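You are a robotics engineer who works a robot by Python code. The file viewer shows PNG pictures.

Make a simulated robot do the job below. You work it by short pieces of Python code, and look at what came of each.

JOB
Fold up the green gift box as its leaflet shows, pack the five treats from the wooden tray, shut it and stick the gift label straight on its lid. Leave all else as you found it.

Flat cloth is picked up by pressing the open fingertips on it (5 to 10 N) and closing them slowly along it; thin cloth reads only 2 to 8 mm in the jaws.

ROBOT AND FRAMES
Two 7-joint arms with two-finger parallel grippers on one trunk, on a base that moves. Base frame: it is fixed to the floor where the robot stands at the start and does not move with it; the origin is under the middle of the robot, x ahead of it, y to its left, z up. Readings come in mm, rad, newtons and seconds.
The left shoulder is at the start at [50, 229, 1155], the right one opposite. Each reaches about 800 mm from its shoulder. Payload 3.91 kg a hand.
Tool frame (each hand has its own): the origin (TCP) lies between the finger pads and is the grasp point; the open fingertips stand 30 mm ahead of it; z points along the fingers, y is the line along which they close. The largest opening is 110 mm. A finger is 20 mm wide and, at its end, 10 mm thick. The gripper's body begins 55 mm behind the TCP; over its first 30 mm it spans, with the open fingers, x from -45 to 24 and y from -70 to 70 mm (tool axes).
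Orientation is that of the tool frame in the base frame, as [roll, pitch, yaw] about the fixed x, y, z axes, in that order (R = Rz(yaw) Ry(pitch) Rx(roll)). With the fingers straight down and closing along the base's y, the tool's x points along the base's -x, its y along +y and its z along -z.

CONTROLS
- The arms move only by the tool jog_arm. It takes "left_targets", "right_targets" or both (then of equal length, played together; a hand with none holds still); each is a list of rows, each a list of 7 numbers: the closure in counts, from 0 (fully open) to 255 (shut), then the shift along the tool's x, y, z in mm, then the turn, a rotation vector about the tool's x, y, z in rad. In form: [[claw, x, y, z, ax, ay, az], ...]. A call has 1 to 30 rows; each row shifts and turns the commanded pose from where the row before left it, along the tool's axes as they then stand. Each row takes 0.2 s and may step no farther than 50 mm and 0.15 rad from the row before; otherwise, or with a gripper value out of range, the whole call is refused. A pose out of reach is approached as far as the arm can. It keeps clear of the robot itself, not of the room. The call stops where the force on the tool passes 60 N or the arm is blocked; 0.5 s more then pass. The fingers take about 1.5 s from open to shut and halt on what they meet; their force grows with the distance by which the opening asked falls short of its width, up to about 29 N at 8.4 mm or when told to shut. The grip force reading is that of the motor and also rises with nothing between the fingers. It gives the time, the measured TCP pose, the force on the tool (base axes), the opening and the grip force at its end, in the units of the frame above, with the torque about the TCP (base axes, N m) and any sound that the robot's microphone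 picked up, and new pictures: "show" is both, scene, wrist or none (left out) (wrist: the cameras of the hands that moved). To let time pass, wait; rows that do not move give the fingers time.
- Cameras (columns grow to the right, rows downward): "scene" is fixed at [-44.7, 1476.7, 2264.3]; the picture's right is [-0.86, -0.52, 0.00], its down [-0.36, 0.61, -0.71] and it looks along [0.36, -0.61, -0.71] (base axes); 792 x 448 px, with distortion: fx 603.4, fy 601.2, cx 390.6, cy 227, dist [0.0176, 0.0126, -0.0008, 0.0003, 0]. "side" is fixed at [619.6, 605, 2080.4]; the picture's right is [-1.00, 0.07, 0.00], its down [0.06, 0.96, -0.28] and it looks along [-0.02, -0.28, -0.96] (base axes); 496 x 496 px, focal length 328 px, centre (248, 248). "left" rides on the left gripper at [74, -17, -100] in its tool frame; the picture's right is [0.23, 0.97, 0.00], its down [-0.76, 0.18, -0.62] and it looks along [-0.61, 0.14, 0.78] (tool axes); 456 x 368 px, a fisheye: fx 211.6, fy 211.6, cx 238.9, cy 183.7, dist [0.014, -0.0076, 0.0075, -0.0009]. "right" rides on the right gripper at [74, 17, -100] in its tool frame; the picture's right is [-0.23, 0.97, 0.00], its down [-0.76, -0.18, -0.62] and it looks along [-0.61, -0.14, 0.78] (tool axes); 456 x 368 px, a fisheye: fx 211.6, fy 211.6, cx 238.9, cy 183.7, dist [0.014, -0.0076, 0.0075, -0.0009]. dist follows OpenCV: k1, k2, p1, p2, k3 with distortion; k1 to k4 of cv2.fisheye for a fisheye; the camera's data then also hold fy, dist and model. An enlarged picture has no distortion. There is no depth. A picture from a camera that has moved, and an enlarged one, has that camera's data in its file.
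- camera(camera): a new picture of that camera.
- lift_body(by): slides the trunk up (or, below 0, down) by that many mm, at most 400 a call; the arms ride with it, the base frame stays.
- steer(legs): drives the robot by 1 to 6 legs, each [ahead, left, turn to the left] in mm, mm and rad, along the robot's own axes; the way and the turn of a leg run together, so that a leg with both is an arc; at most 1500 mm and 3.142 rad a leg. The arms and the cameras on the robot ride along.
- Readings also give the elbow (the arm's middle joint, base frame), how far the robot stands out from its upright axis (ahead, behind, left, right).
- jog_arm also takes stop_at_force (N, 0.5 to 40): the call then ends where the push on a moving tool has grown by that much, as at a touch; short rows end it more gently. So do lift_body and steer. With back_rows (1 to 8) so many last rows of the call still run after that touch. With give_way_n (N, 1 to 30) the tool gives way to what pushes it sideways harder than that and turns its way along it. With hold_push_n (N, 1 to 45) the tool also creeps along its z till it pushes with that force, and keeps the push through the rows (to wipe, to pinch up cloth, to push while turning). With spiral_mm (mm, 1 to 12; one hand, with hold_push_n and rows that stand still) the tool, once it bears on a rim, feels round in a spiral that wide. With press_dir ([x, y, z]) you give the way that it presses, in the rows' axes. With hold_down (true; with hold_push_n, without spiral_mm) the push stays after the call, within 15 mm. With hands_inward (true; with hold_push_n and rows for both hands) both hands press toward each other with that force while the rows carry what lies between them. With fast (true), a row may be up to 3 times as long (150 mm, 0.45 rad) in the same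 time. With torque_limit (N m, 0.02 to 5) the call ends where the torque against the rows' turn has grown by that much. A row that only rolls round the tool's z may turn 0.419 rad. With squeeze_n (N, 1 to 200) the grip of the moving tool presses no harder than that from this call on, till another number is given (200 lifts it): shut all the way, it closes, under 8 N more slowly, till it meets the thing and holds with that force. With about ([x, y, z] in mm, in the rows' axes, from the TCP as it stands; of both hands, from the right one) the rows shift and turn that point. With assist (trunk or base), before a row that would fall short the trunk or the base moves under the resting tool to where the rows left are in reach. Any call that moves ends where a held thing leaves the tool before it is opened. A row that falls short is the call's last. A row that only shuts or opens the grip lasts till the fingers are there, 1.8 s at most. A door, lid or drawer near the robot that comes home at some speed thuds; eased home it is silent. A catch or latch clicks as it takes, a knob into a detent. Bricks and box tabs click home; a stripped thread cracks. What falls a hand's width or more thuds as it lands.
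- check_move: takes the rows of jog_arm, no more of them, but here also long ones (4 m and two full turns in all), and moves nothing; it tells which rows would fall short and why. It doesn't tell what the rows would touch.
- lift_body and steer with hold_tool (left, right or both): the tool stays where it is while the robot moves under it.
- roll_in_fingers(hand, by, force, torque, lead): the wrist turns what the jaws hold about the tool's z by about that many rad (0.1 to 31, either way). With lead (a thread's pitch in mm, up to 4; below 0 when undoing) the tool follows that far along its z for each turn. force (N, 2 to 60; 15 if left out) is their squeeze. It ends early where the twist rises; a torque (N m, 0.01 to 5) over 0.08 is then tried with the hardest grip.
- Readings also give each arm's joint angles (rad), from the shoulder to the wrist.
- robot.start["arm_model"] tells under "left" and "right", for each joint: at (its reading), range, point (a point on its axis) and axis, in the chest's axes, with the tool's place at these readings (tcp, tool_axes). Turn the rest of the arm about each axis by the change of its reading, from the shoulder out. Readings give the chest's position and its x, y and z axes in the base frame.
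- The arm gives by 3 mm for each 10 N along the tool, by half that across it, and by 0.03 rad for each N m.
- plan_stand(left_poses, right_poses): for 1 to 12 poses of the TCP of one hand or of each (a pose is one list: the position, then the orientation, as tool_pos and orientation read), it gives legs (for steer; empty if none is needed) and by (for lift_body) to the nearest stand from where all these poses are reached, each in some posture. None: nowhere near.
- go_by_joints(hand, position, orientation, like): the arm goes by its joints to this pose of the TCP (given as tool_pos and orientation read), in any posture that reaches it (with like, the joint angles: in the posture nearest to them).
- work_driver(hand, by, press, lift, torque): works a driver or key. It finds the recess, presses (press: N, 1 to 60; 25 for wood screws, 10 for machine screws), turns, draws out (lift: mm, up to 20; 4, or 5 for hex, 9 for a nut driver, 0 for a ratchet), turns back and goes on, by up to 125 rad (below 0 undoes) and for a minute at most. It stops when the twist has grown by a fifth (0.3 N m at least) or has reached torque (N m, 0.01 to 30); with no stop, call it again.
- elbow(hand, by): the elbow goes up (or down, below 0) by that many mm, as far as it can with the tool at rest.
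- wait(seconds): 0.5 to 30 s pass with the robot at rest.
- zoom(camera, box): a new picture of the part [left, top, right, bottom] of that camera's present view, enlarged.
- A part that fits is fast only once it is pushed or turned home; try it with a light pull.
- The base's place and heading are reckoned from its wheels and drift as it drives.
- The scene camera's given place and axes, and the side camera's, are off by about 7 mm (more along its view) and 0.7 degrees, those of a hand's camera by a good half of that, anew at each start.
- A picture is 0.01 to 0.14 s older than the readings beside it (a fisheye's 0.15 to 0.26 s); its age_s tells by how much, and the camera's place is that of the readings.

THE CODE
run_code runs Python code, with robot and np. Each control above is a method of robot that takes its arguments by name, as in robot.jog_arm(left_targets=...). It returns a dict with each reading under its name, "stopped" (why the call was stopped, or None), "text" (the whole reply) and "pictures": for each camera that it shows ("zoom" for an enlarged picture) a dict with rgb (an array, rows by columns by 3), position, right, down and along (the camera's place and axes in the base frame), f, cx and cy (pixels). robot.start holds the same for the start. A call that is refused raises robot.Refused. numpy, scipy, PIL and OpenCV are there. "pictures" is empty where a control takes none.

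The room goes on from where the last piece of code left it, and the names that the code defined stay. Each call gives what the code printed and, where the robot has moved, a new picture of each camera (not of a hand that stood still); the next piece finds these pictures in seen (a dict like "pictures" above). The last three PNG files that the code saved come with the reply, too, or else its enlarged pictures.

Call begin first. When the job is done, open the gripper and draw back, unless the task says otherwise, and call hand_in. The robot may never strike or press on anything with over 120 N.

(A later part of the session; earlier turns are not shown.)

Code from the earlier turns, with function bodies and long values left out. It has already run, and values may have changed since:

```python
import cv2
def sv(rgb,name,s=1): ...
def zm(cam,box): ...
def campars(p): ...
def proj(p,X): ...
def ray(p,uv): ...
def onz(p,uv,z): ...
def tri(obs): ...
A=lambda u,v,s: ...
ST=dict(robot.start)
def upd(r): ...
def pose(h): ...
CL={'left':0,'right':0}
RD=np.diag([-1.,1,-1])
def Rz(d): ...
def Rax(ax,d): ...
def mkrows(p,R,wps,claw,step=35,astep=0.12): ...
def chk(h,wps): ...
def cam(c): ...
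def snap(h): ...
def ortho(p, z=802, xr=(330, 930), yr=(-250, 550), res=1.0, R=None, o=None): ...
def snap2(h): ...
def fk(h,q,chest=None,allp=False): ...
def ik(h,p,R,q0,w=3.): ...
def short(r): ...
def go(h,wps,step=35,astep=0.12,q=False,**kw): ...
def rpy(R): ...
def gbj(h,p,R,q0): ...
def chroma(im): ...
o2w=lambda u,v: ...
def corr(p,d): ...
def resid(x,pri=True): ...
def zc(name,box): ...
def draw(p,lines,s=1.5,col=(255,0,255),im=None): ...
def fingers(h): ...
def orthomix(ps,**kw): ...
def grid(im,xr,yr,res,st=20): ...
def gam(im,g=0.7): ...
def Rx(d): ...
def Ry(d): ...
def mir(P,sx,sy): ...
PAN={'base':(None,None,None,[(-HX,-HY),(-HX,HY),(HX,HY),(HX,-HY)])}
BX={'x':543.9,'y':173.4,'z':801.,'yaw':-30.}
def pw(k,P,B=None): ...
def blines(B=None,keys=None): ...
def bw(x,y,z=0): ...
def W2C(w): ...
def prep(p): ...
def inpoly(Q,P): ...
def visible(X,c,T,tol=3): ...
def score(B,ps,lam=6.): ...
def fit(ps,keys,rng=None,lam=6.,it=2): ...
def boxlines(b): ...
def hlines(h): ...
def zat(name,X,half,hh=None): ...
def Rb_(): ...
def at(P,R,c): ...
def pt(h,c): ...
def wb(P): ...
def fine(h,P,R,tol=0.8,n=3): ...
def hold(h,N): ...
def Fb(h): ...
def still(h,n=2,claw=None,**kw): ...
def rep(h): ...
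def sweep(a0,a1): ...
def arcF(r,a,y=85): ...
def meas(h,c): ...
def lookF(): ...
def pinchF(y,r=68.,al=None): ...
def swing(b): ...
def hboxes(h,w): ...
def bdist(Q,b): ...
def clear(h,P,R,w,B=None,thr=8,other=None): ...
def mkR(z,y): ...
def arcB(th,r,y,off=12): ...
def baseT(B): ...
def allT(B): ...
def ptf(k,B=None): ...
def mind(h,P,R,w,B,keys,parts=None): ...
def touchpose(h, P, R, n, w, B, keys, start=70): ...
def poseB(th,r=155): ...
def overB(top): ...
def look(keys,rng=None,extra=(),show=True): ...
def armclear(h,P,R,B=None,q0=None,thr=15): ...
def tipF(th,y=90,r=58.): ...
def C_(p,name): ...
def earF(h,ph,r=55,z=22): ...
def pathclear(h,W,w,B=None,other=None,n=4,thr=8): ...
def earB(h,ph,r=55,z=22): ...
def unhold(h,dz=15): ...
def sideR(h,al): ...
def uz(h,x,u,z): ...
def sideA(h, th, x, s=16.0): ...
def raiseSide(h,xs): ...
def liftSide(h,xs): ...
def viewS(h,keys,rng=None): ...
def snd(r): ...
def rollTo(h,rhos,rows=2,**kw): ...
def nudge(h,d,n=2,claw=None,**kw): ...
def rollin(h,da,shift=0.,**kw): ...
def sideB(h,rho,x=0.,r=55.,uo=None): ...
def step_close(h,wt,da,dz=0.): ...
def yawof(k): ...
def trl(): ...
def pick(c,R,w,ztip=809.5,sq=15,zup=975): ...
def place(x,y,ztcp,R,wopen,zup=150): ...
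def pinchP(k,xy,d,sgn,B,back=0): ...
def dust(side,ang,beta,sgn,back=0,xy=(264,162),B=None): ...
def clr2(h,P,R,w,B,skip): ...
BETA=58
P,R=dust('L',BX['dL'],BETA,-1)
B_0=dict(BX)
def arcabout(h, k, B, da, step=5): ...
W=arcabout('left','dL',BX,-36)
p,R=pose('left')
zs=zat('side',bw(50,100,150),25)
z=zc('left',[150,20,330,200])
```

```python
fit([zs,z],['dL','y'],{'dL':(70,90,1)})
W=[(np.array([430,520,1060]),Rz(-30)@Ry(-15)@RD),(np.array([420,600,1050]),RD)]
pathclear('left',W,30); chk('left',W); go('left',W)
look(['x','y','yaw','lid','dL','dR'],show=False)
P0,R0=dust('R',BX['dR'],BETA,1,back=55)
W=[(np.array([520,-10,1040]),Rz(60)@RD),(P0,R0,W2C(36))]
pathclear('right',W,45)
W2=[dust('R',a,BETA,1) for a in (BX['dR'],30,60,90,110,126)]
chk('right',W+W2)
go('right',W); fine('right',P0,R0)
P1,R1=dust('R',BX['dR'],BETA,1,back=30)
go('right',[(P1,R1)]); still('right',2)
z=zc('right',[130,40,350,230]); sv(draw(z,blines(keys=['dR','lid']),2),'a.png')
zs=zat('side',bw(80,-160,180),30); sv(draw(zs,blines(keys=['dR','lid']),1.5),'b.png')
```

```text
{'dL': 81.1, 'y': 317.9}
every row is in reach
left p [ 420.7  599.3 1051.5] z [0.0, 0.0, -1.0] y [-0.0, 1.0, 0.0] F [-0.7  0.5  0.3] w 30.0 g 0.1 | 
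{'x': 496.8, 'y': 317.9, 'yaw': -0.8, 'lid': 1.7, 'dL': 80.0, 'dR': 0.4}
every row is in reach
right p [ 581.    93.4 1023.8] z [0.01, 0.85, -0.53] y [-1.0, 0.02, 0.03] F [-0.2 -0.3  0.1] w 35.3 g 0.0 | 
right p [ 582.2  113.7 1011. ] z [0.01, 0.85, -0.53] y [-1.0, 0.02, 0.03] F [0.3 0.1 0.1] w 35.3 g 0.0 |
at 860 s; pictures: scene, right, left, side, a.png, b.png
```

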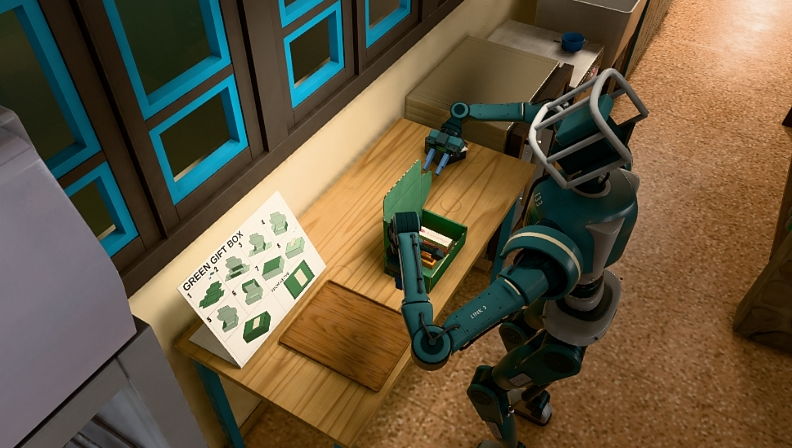

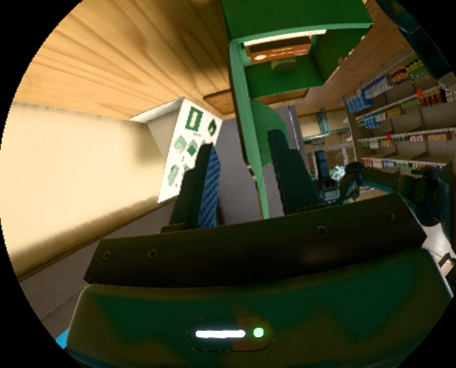

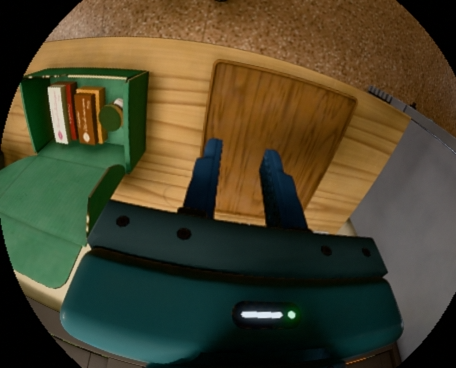

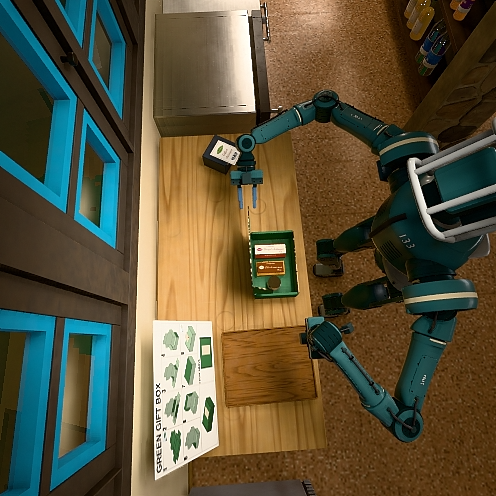

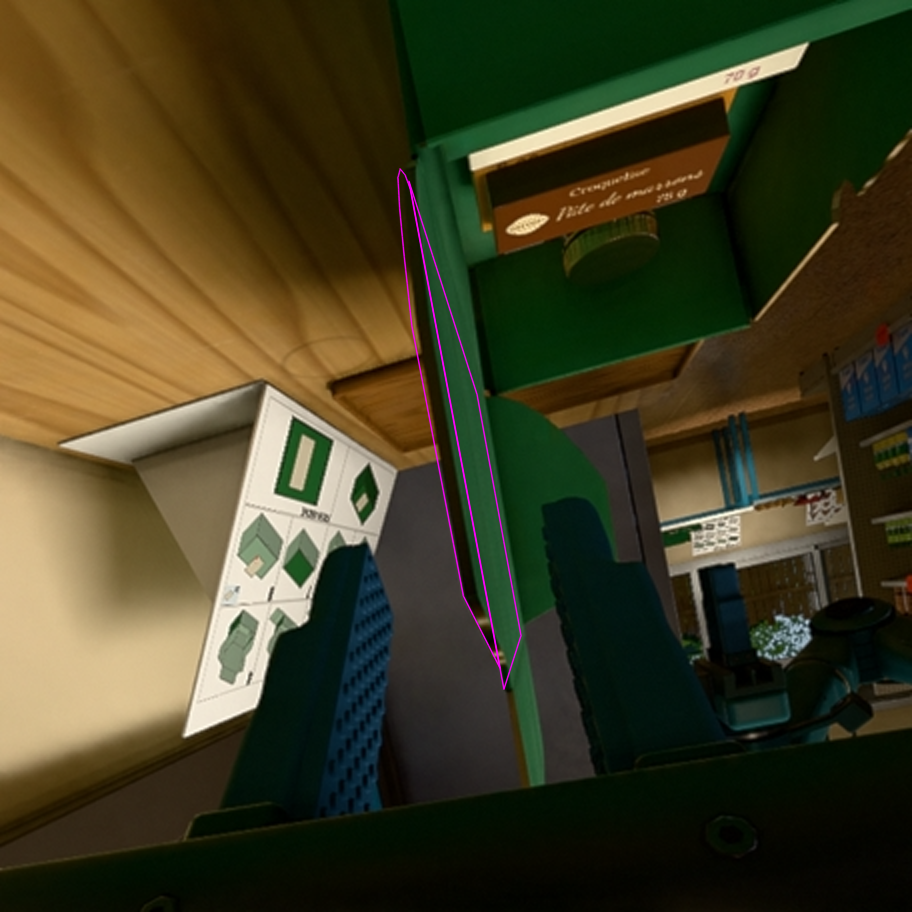

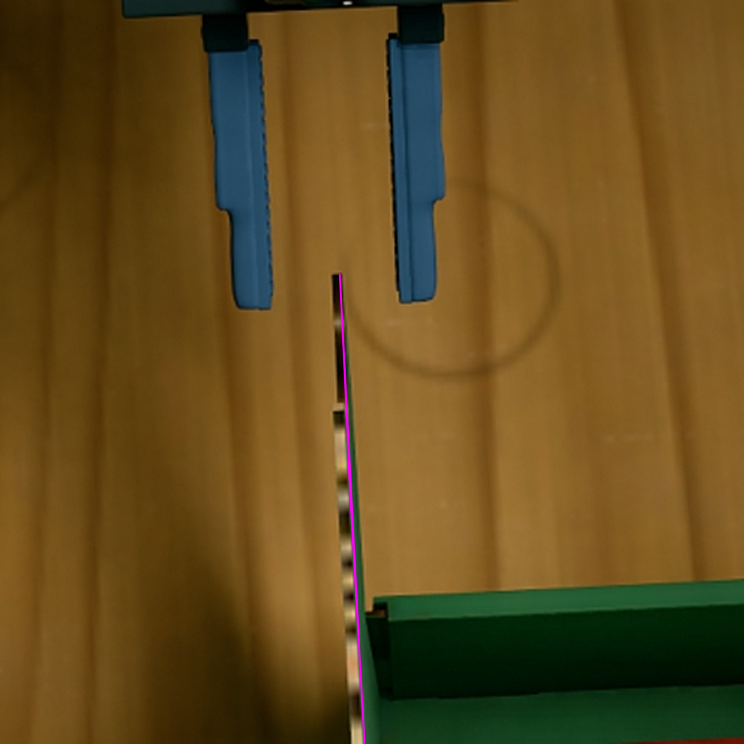

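```python
P,R=dust('R',BX['dR'],BETA,1)
go('right',[(P,R)],step=10,q=True); fine('right',P,R)
still('right',7,claw=255,squeeze_n=22); rep('right')
go('right',arcabout('right','dR',BX,60)); print(ST['right_torque'])
BX['dR']=59; look(['x','y','yaw','lid','dR'],show=False)
if abs(np.array(ST['right_contact_force'])).max()<8:
    W=arcabout('right','dR',BX,60); chk('right',W); go('right',W); print(ST['right_torque'])
    BX['dR']=119
    zs,zz=look(['x','y','yaw','lid','dR'],show=False)
zs=zat('side',bw(40,-40,150),55); sv(np.hstack([gam(zs['rgb']),draw(zs,blines(),1)]),'a.png',1.6)
```

```text
right p [580.4 140.4 998.1] z [0.0, 0.85, -0.53] y [-1.0, 0.02, 0.03] F [-0.9  2.1 -0.1] w 2.4 g 29.3 | 
right p [526.4 172.1 998.9] z [0.73, 0.41, -0.54] y [-0.48, 0.88, 0.01] F [ 0.9 -2.1  1.8] w 2.4 g 28.9 | 
[-0.07, -0.12, -0.05]
{'x': 498.0, 'y': 317.7, 'yaw': -1.6, 'lid': 2.4, 'dR': 58.3}
every row is in reach
right p [525.  235.6 999.7] z [0.71, -0.44, -0.54] y [0.52, 0.85, -0.01] F [0.1 3.2 5. ] w 2.4 g 28.5 | 
[-0.01, -0.19, 0.26]
{'x': 502.1, 'y': 322.3, 'yaw': -3.5, 'lid': 2.7, 'dR': 118.3}
at 872 s; pictures: scene, right, side, a.png
```

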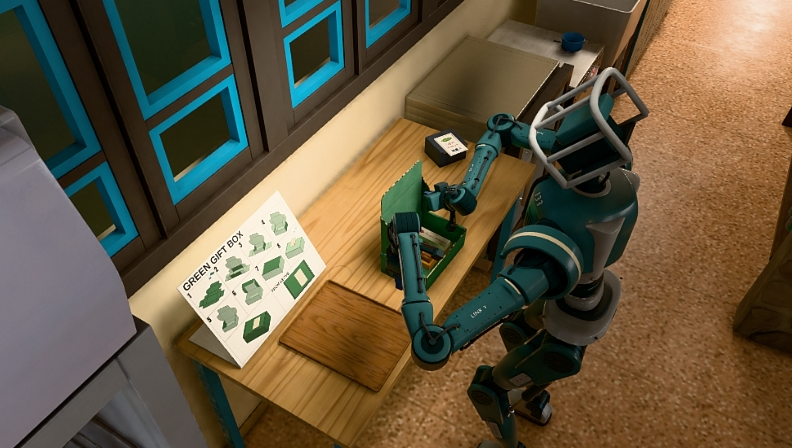

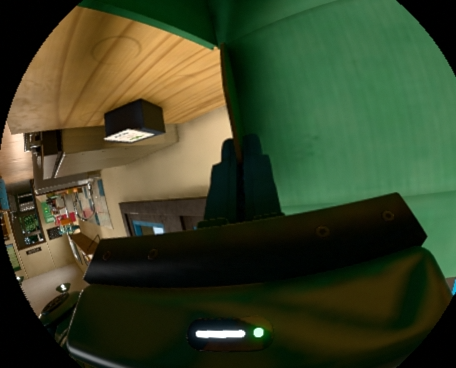

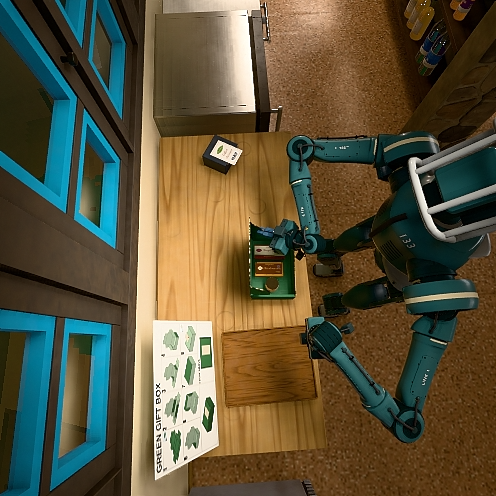

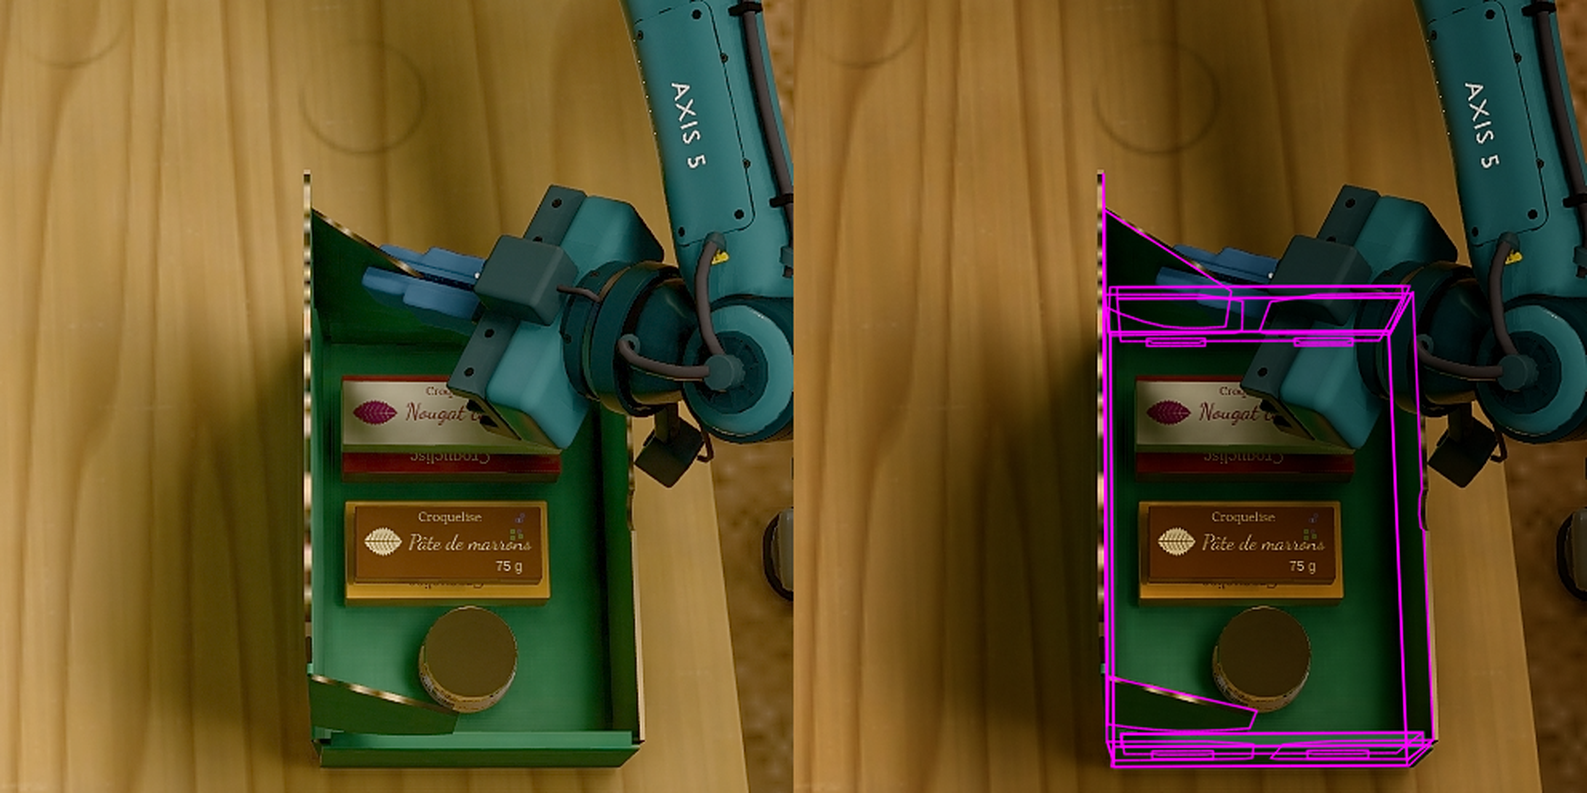

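```python
W=arcabout('right','dR',BX,6); go('right',W); BX['dR']=123; look(['x','y','yaw','lid','dR'],show=False)
W=arcabout('right','dR',BX,-38); go('right',W); print(ST['right_torque'])
still('right',5,claw=W2C(30))
p,R=pose('right'); go('right',[(p-R[:,2]*60,R)],step=15)
BX['dR']=81
z=zc('right',[150,20,330,200]); zs=zat('side',bw(50,-100,150),25)
look(['x','y','yaw','lid','dR'],extra=[z,zs],show=False)
sv(np.hstack([gam(zs['rgb']),draw(zs,blines(),1)]),'a.png',1.6)
sv(np.hstack([gam(z['rgb']),draw(z,blines(),1)]),'b.png',1.7)
```

```text
right p [529.1 241.6 999.5] z [0.67, -0.51, -0.54] y [0.6, 0.8, -0.01] F [-0.7  2.7  4.3] w 2.4 g 29.2 | 
{'x': 502.2, 'y': 322.0, 'yaw': -4.3, 'lid': 2.7, 'dR': 125.8}
right p [ 514.1  202.9 1000.5] z [0.84, 0.01, -0.54] y [-0.01, 1.0, 0.0] F [0.7 0.9 4.1] w 2.4 g 29.0 | 
[0.13, -0.17, 0.07]
right p [ 464.8  200.3 1031.1] z [0.83, 0.01, -0.55] y [-0.01, 1.0, -0.0] F [ 0.3 -0.5  0.7] w 30.0 g 0.1 | 
{'x': 503.6, 'y': 321.2, 'yaw': -4.1, 'lid': 0.2, 'dR': 81.4}
at 878 s; pictures: scene, right, side, a.png, b.png
```

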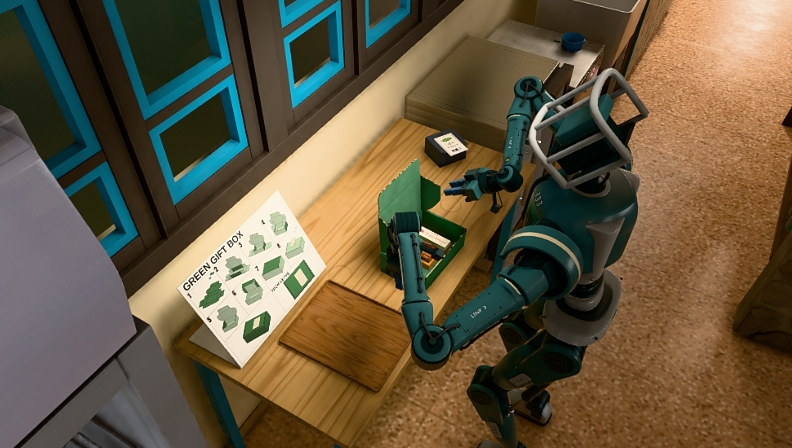

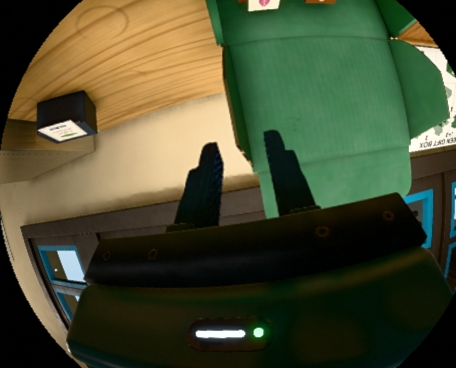

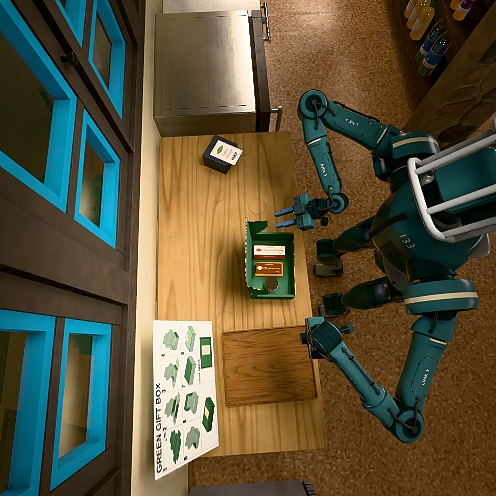

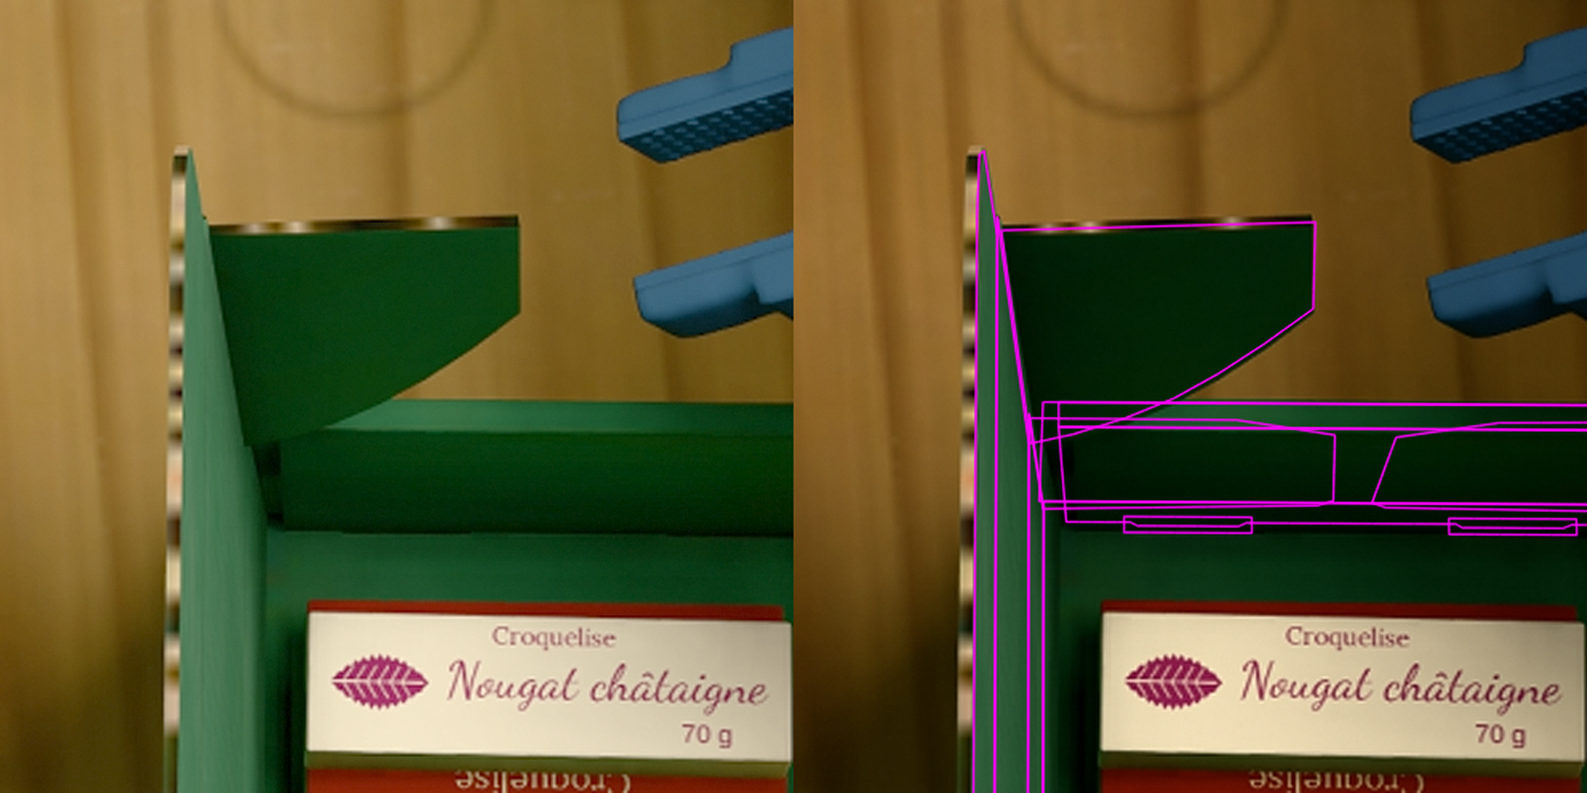

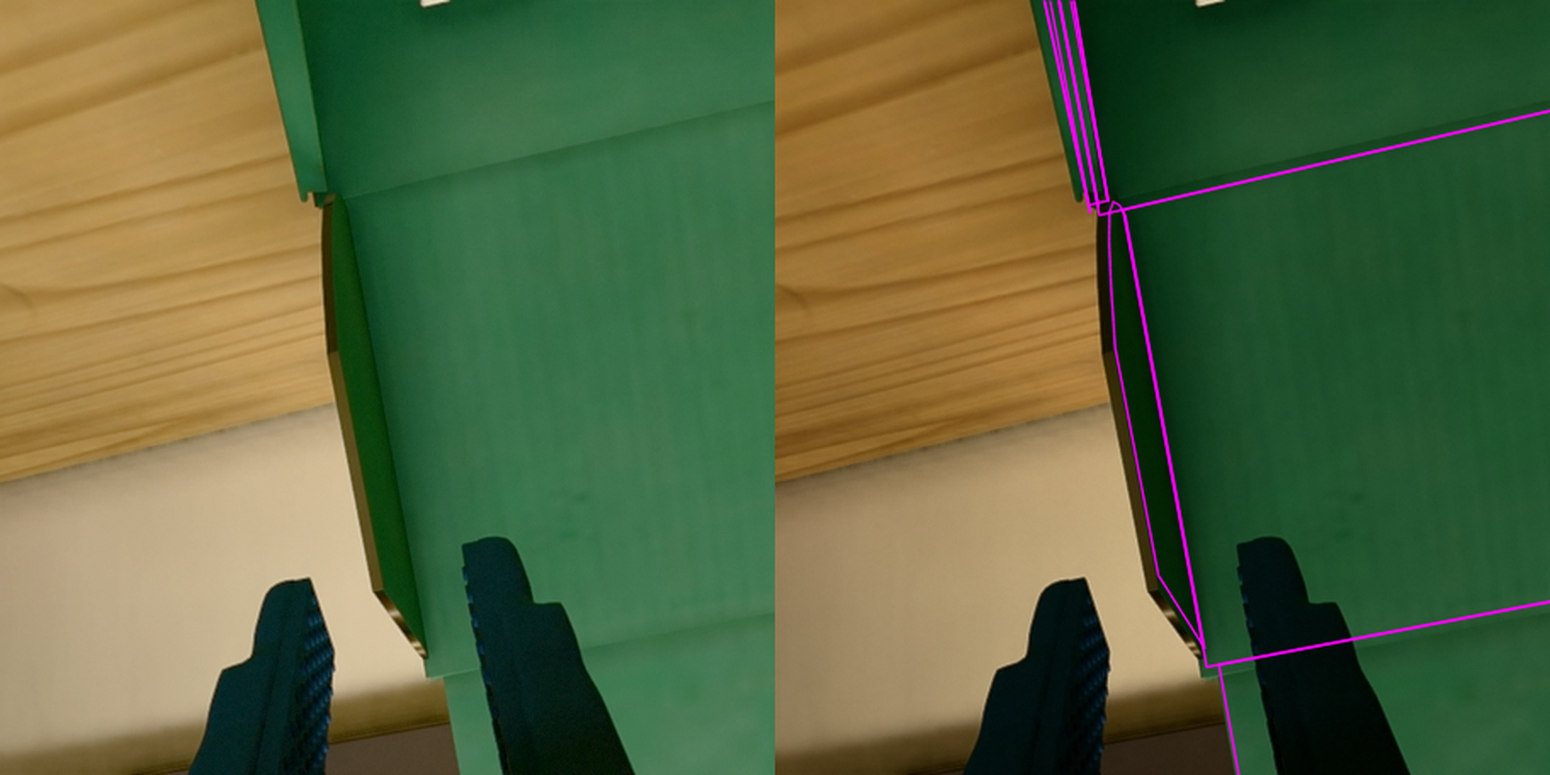

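```python
def tuckP(s,ang,al,sgn,back=0,y=55,B=None):
    a=np.radians(al)
    return pinchP('tuck',(368,s*y),(-np.cos(a),-s*np.sin(a)),sgn,{**(B or BX),'tuck':ang},back)
QN=np.array([1.72,1.1,-1.47,1.92,1.70,-1.77,0.8])
for h,s in (('right',-1),):
  for al in (20,35,50,60):
    for sgn in (1,-1):
        q=QN.copy(); out=[]
        for a in (0,30,60,85,105):
            P,R=tuckP(s,a,al,sgn,y=55 if al<40 else 75); B={**BX,'tuck':a}
            for _ in range(3): q,e=ik(h,P,R,q)
            out.append(f'{a}:e{e:.0f} q5={q[4]:.1f} q6={q[5]:.1f} q7={q[6]:.1f} '+clr2(h,P,R,4,B,['tuck'])+' '+armclear(h,P,R,B,q))
        print(h,al,sgn,'cam',tuckP(s,0,al,sgn)[1][:,0].round(2),' | '.join(out))
```

```text
right 20 1 cam [-0.09 -0.94 -0.34] 0:e0 q5=1.8 q6=-1.5 q7=-0.6   | 30:e0 q5=1.2 q6=-1.3 q7=-0.3   | 60:e0 q5=0.4 q6=-1.3 q7=-0.0   | 85:e0 q5=-0.4 q6=-1.3 q7=0.1   | 105:e0 q5=-0.9 q6=-1.4 q7=0.2  
right 20 -1 cam [0.09 0.94 0.34] 0:e0 q5=1.9 q6=-1.5 q7=2.5   | 30:e0 q5=1.3 q6=-1.2 q7=2.9   | 60:e0 q5=0.4 q6=-1.4 q7=3.0   | 85:e0 q5=-0.4 q6=-1.2 q7=3.0   | 105:e0 q5=-1.1 q6=-0.8 q7=3.0  
right 35 1 cam [-0.09 -0.81 -0.57] 0:e0 q5=1.8 q6=-1.4 q7=-0.6   | 30:e0 q5=1.3 q6=-1.1 q7=-0.5   | 60:e0 q5=0.5 q6=-1.0 q7=-0.3   | 85:e0 q5=-0.3 q6=-0.8 q7=-0.2   | 105:e0 q5=-1.1 q6=-0.7 q7=0.1  
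right 35 -1 cam [0.09 0.81 0.57] 0:e0 q5=2.0 q6=-1.2 q7=2.4   | 30:e0 q5=1.4 q6=-0.9 q7=2.7   | 60:e0 q5=0.5 q6=-0.9 q7=3.0   | 85:e0 q5=-0.3 q6=-0.8 q7=3.0   | 105:e0 q5=-1.0 q6=-0.4 q7=3.0  
right 50 1 cam [-0.09 -0.64 -0.76] 0:e0 q5=1.9 q6=-1.3 q7=-0.8   | 30:e0 q5=1.6 q6=-0.9 q7=-0.8   | 60:e0 q5=0.9 q6=-0.6 q7=-0.8   | 85:e0 q5=0.4 q6=-0.3 q7=-1.0   | 105:e0 q5=0.2 q6=0.0 q7=-1.2 fin+/dR:3 
right 50 -1 cam [0.09 0.64 0.76] 0:e0 q5=2.2 q6=-1.1 q7=2.2   | 30:e0 q5=1.7 q6=-0.7 q7=2.3   | 60:e0 q5=0.8 q6=-0.5 q7=2.5   | 85:e0 q5=0.2 q6=-0.3 q7=2.4   | 105:e0 q5=-0.0 q6=0.0 q7=2.1 fin-/dR:3 
right 60 1 cam [-0.08 -0.5  -0.86] 0:e0 q5=2.0 q6=-1.2 q7=-0.9   | 30:e0 q5=1.7 q6=-0.8 q7=-1.1   | 60:e0 q5=1.4 q6=-0.5 q7=-1.3   | 85:e0 q5=1.2 q6=-0.0 q7=-1.6   | 105:e0 q5=0.9 q6=0.3 q7=-1.7 fin+/dR:-5 
right 60 -1 cam [0.08 0.5  0.86] 0:e0 q5=2.4 q6=-1.0 q7=2.1   | 30:e0 q5=2.1 q6=-0.6 q7=1.9   | 60:e0 q5=1.5 q6=-0.2 q7=1.9   | 85:e0 q5=1.7 q6=0.2 q7=1.2   | 105:e0 q5=1.3 q6=0.5 q7=1.2 fin-/dR:-5
at 878 s; pictures: none, as the robot has not moved
```

```python
AL=35
look(['x','y','yaw','lid','tuck'],show=False)
P0,R0=tuckP(-1,BX['tuck'],AL,1,back=65)
W=[(np.array([440,170,1090]),pose('right')[1]),(np.array([500,140,1150]),R0),(P0,R0,W2C(36))]
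pathclear('right',W,36)
chk('right',W+[tuckP(-1,a,AL,1) for a in (0,30,60,85,103)])
go('right',W); fine('right',P0,R0)
P1,R1=tuckP(-1,BX['tuck'],AL,1,back=36)
go('right',[(P1,R1)]); still('right',2)
z=zc('right',[130,40,350,230]); sv(draw(z,blines(keys=['tuck','lid']),2),'a.png')
zs=zat('side',bw(90,-60,300),30); sv(draw(zs,blines(keys=['tuck','lid']),1.5),'b.png')
```

```text
{'x': 503.2, 'y': 321.6, 'yaw': -4.3, 'lid': 0.1, 'tuck': -0.1}
right hand would fall short: row 1, 2 (row 1: joint 4 at its end (1 is at the shoulder); short by 46.0 mm and 0.0 rad; another posture of the arm reaches the last pose; with assist the robot looks for a place from which the rows are in reach)
right p [ 456.1  192.5 1051.8] z [0.83, 0.01, -0.55] y [-0.01, 1.0, -0.0] F [-0.1 -0.3 -0.1] w 30.0 g 0.1 | right hand out of reach, approached as far as the arm can: row 2 (row 2: joint 4 at its end (1 is at the shoulder); short by 22.0 mm and 0.0 rad)
right p [ 595.3  229.9 1134.3] z [-0.0, 0.58, -0.82] y [-1.0, 0.08, 0.06] F [ 0.1 -0.8  0.7] w 36.2 g 0.1 |
at 885 s; pictures: scene, right, side, a.png, b.png
```

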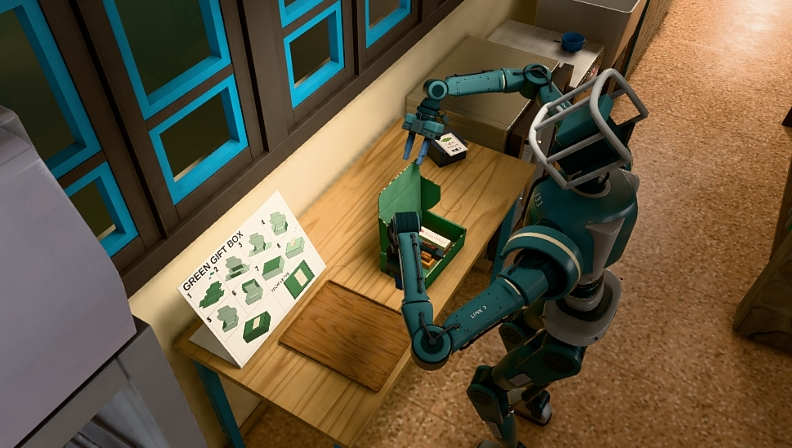

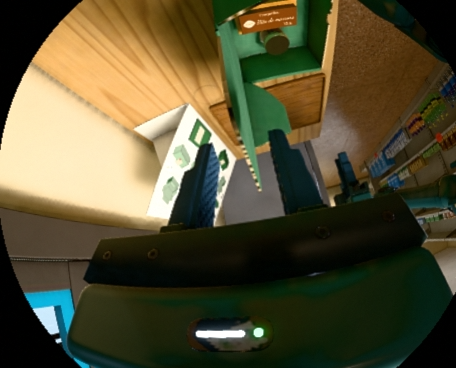

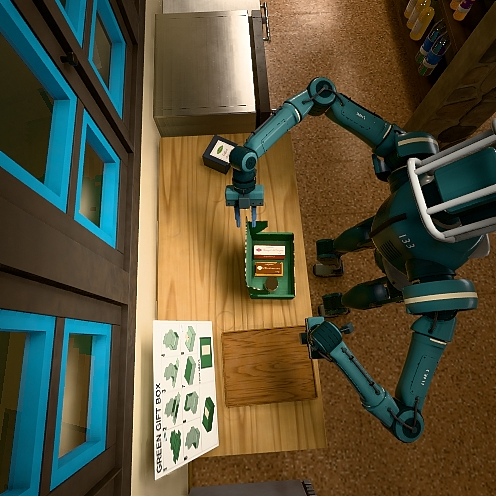

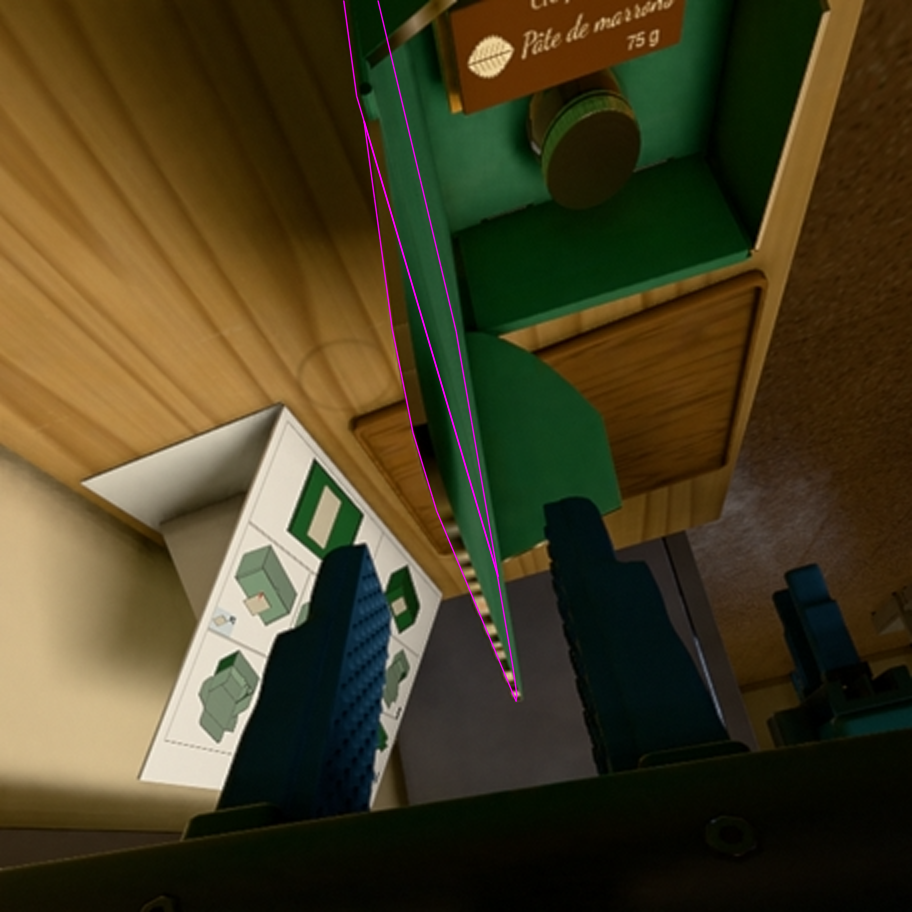

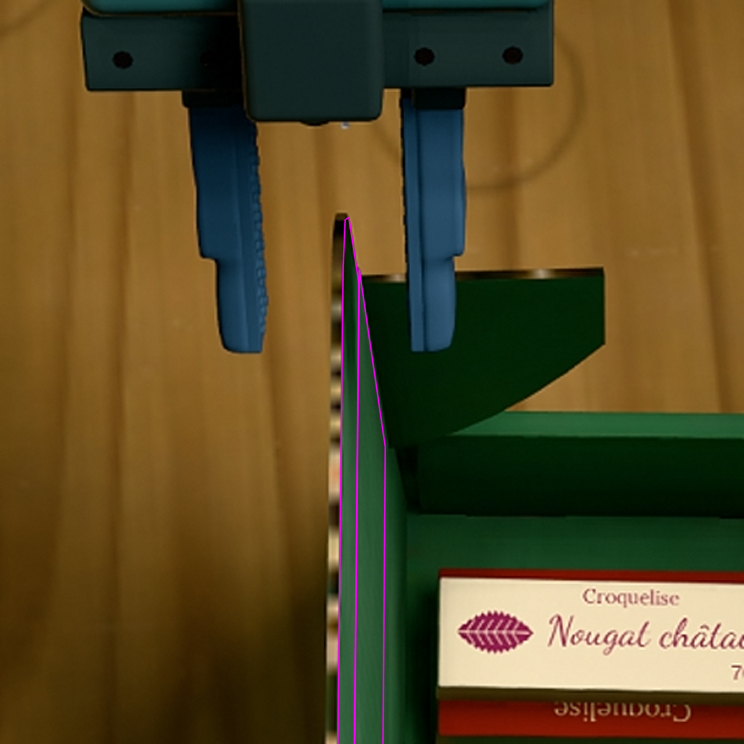

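```python
def sgo(h,W,**kw):
    p,R=pose(h); rows,_=mkrows(p,R,W,CL[h],4000,3.0)
    t=robot.check_move(**{h+'_targets':rows[:30]})['text']
    if 'every row is in reach' not in t: raise Exception(t)
    r=go(h,W,**kw)
    if 'out of reach' in r['text'] or 'fell short' in r['text']: raise Exception('short')
    return r
P,R=tuckP(-1,BX['tuck'],AL,1)
chk('right',[tuckP(-1,a,AL,1) for a in (0,15,30,45,60,75,90,103)])
sgo('right',[(P,R)],step=10,q=True); fine('right',P,R)
still('right',7,claw=255,squeeze_n=200); rep('right')
sgo('right',arcabout('right','tuck',BX,55)); print(ST['right_torque'])
BX['tuck']=54; zs,zz=look(['x','y','yaw','lid','tuck'],show=False)
zz=zat('scene',bw(40,0,170),80); sv(draw(zz,blines(),1.6),'a.png')
```

```text
every row is in reach
right p [ 595.2  248.1 1104.9] z [-0.01, 0.58, -0.82] y [-1.0, 0.07, 0.06] F [0.  0.2 0.2] w 2.1 g 28.8 | 
right p [ 534.7  253.3 1079.7] z [0.68, 0.52, -0.52] y [-0.63, 0.04, -0.78] F [-0.6  1.1 -0.6] w 2.4 g 28.7 | 
[0.19, 0.26, 0.07]
{'x': 513.0, 'y': 319.8, 'yaw': -4.3, 'lid': 3.4, 'tuck': 51.7}
at 893 s; pictures: scene, right, side, a.png
```

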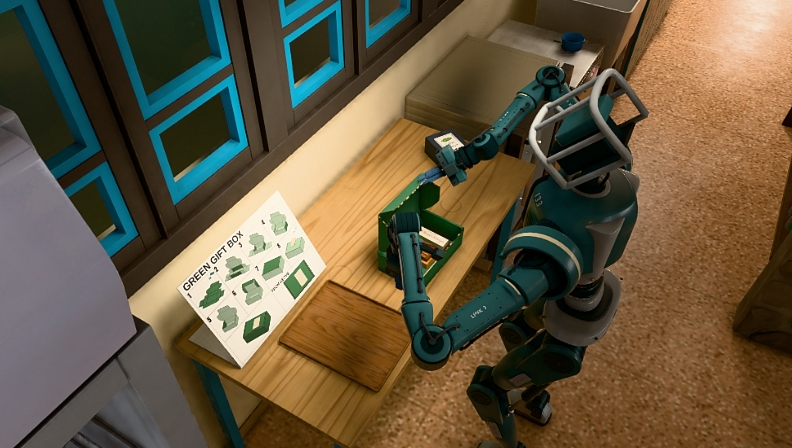

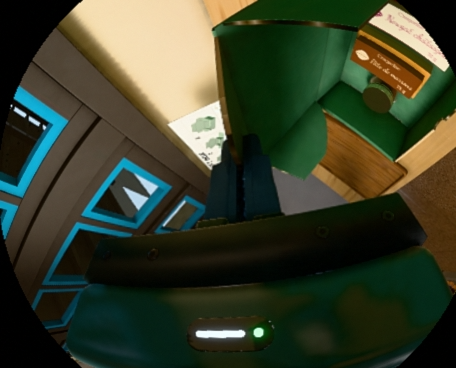

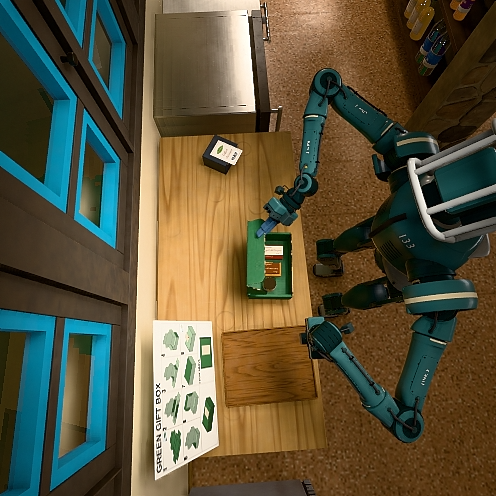

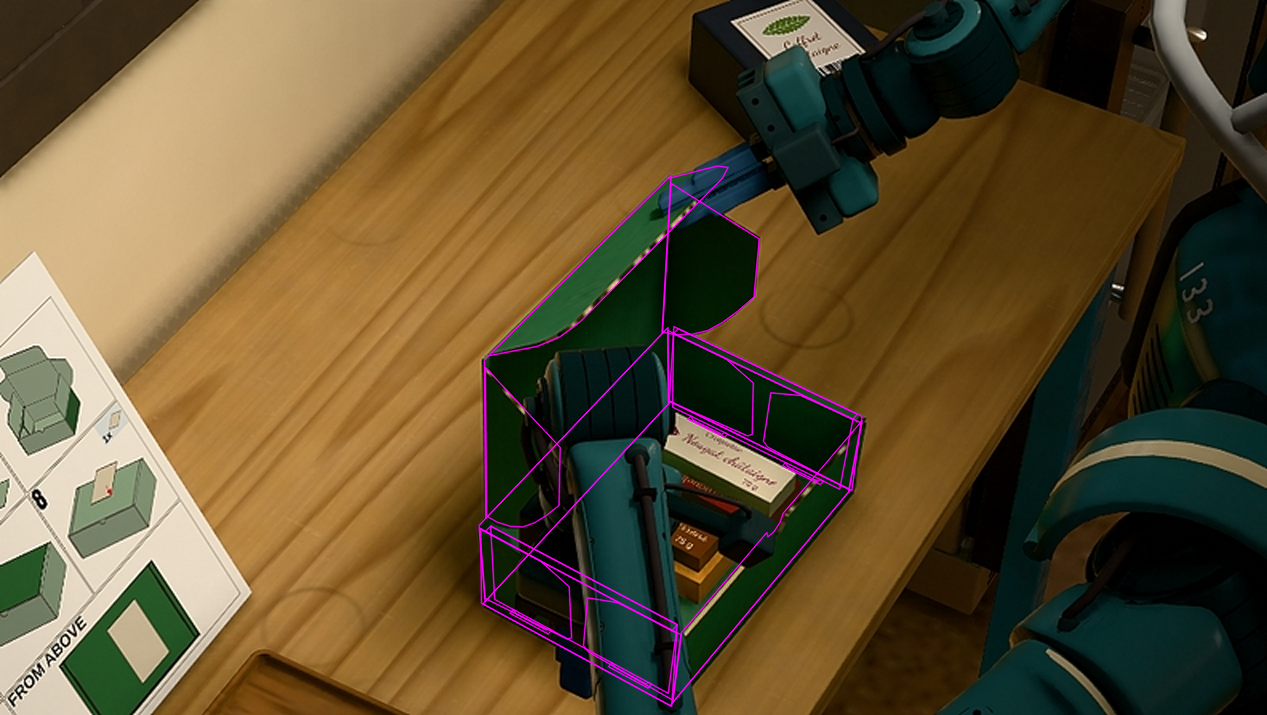

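```python
sgo('right',arcabout('right','tuck',BX,46)); print(ST['right_torque'])
BX['tuck']=96; zs,zz=look(['x','y','yaw','lid','tuck'],rng={'x':(505,540,2),'lid':(0,14,1)},show=False)
zz=zat('scene',bw(40,0,170),80); sv(draw(zz,blines(),1.6),'a.png')
zs=zat('side',bw(40,0,150),55); sv(np.hstack([gam(zs['rgb']),draw(zs,blines(),1)]),'b.png',1.6)
p,R=pose('right'); n=Rb_().T@R[:,1]; print('hand-implied abs angle',np.degrees(np.arctan2(-n[2],-n[0])), 'model',BX['B']+BX['lid']+BX['tuck']-90)
```

```text
right p [ 519.9  254.4 1024.5] z [0.85, 0.52, 0.1] y [0.13, -0.01, -0.99] F [-0.6 -0.5  1. ] w 2.4 g 29.3 | 
[0.03, 0.14, -0.02]
{'x': 517.2, 'y': 320.1, 'yaw': -4.1, 'lid': 4.8, 'tuck': 94.1}
hand-implied abs angle 97.50992887697878 model 95.59297171948555
at 895 s; pictures: scene, right, side, a.png, b.png
```

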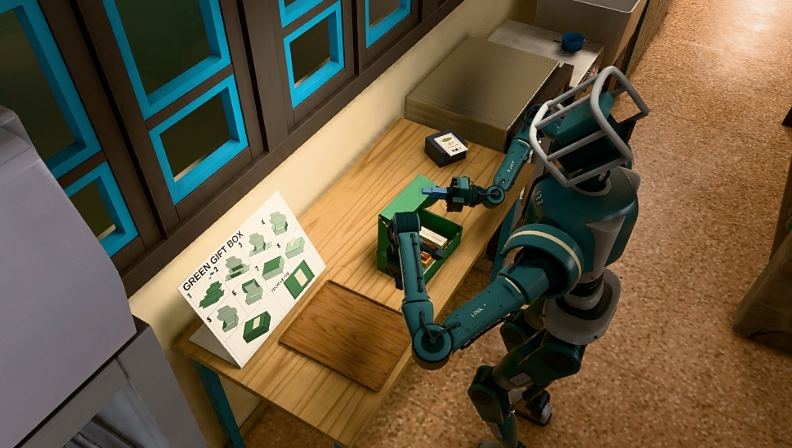

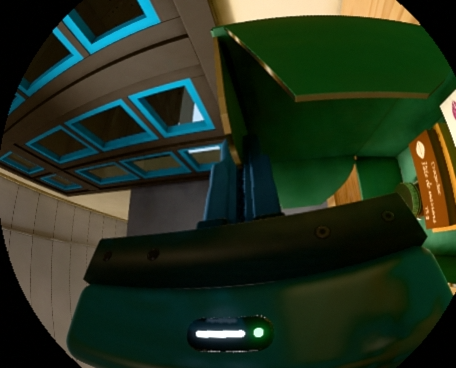

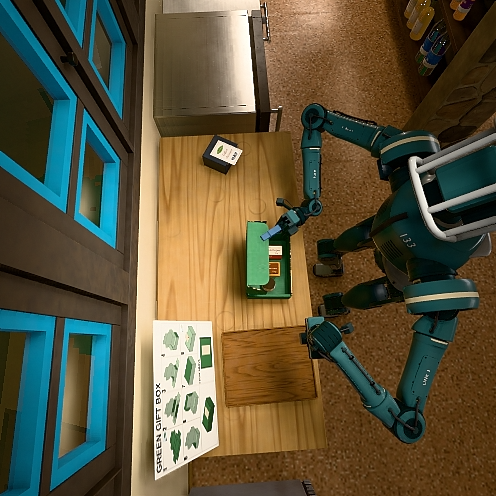

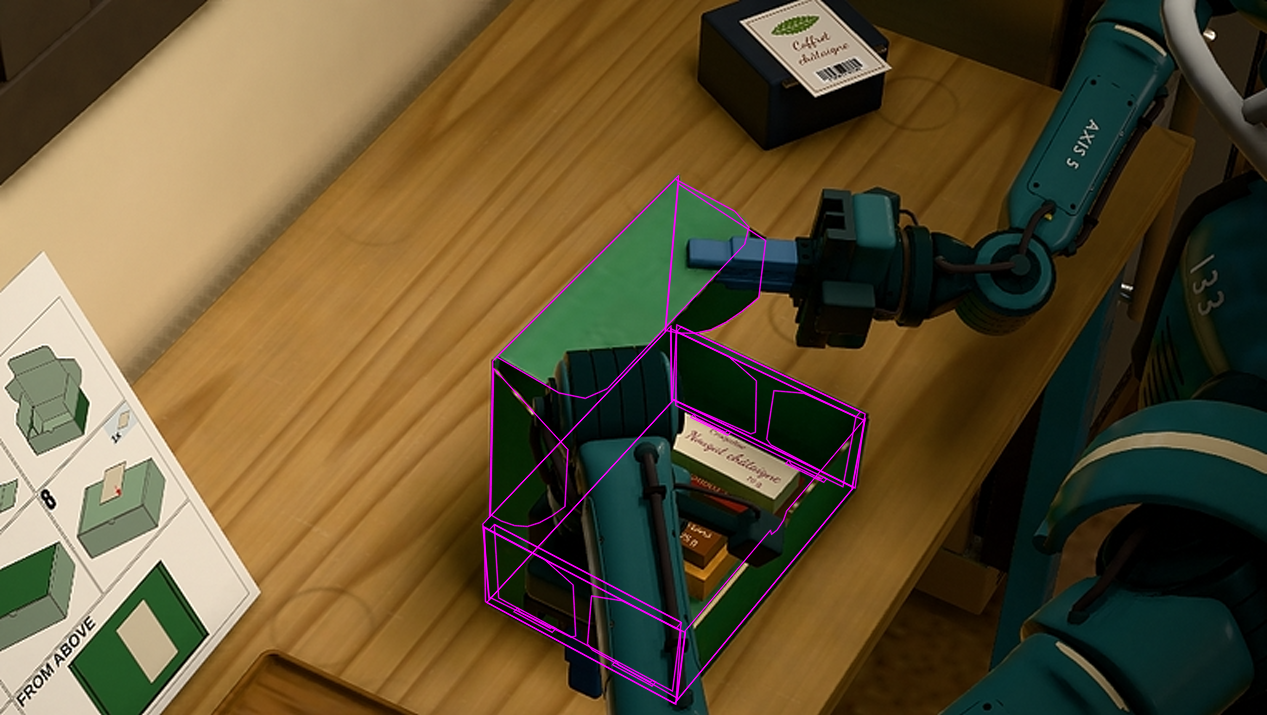

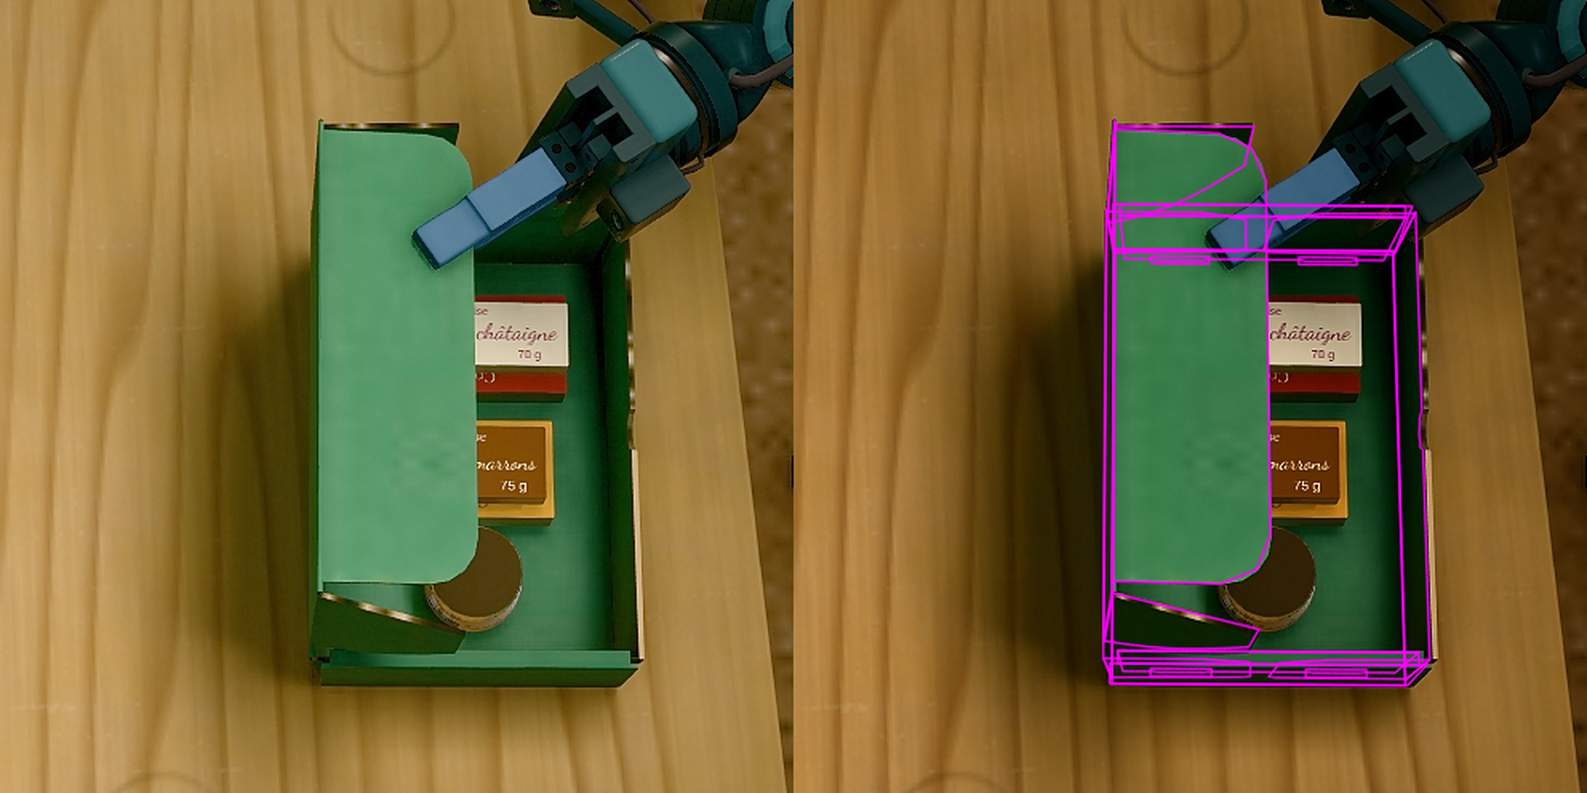

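```python
sgo('right',arcabout('right','tuck',BX,8)); r=upd(robot.wait(seconds=1.0)); print(ST['right_torque'],ST['right_contact_force'])
BX['tuck']=102; look(['x','y','yaw','lid','tuck'],show=False)
sgo('right',arcabout('right','tuck',BX,-33)); print(ST['right_torque'])
still('right',5,claw=W2C(34))
p,R=pose('right'); sgo('right',[(p-R[:,2]*60,R)],step=15)
BX['tuck']=68; z=zc('right',[120,10,380,225])
look(['x','y','yaw','lid','tuck'],rng={'lid':(-4,10,1),'tuck':(58,80,1)},extra=[z],show=False)
zz=zat('scene',bw(40,0,170),80); sv(draw(zz,blines(),1.6),'a.png'); sv(draw(z,blines(),1.8),'b.png')
```

```text
right p [ 521.8  253.5 1015.7] z [0.83, 0.52, 0.21] y [0.26, -0.02, -0.96] F [-0.8 -0.9  1.2] w 2.4 g 29.3 | 
[-0.01, 0.15, 0.27] [0.1, -1.1, 1.2]
{'x': 517.4, 'y': 320.3, 'yaw': -4.0, 'lid': 4.9, 'tuck': 104.0}
right p [ 521.2  255.  1056. ] z [0.82, 0.51, -0.25] y [-0.3, 0.02, -0.95] F [ 0.7 -0.1  0.6] w 2.1 g 28.9 | 
[0.08, 0.03, 0.0]
right p [ 471.9  223.2 1071.6] z [0.82, 0.51, -0.25] y [-0.3, 0.02, -0.95] F [-0.5  0.4  0.8] w 34.2 g 0.0 | 
{'x': 516.6, 'y': 320.6, 'yaw': -4.2, 'lid': 0.5, 'tuck': 73.7}
at 902 s; pictures: scene, right, side, a.png, b.png
```

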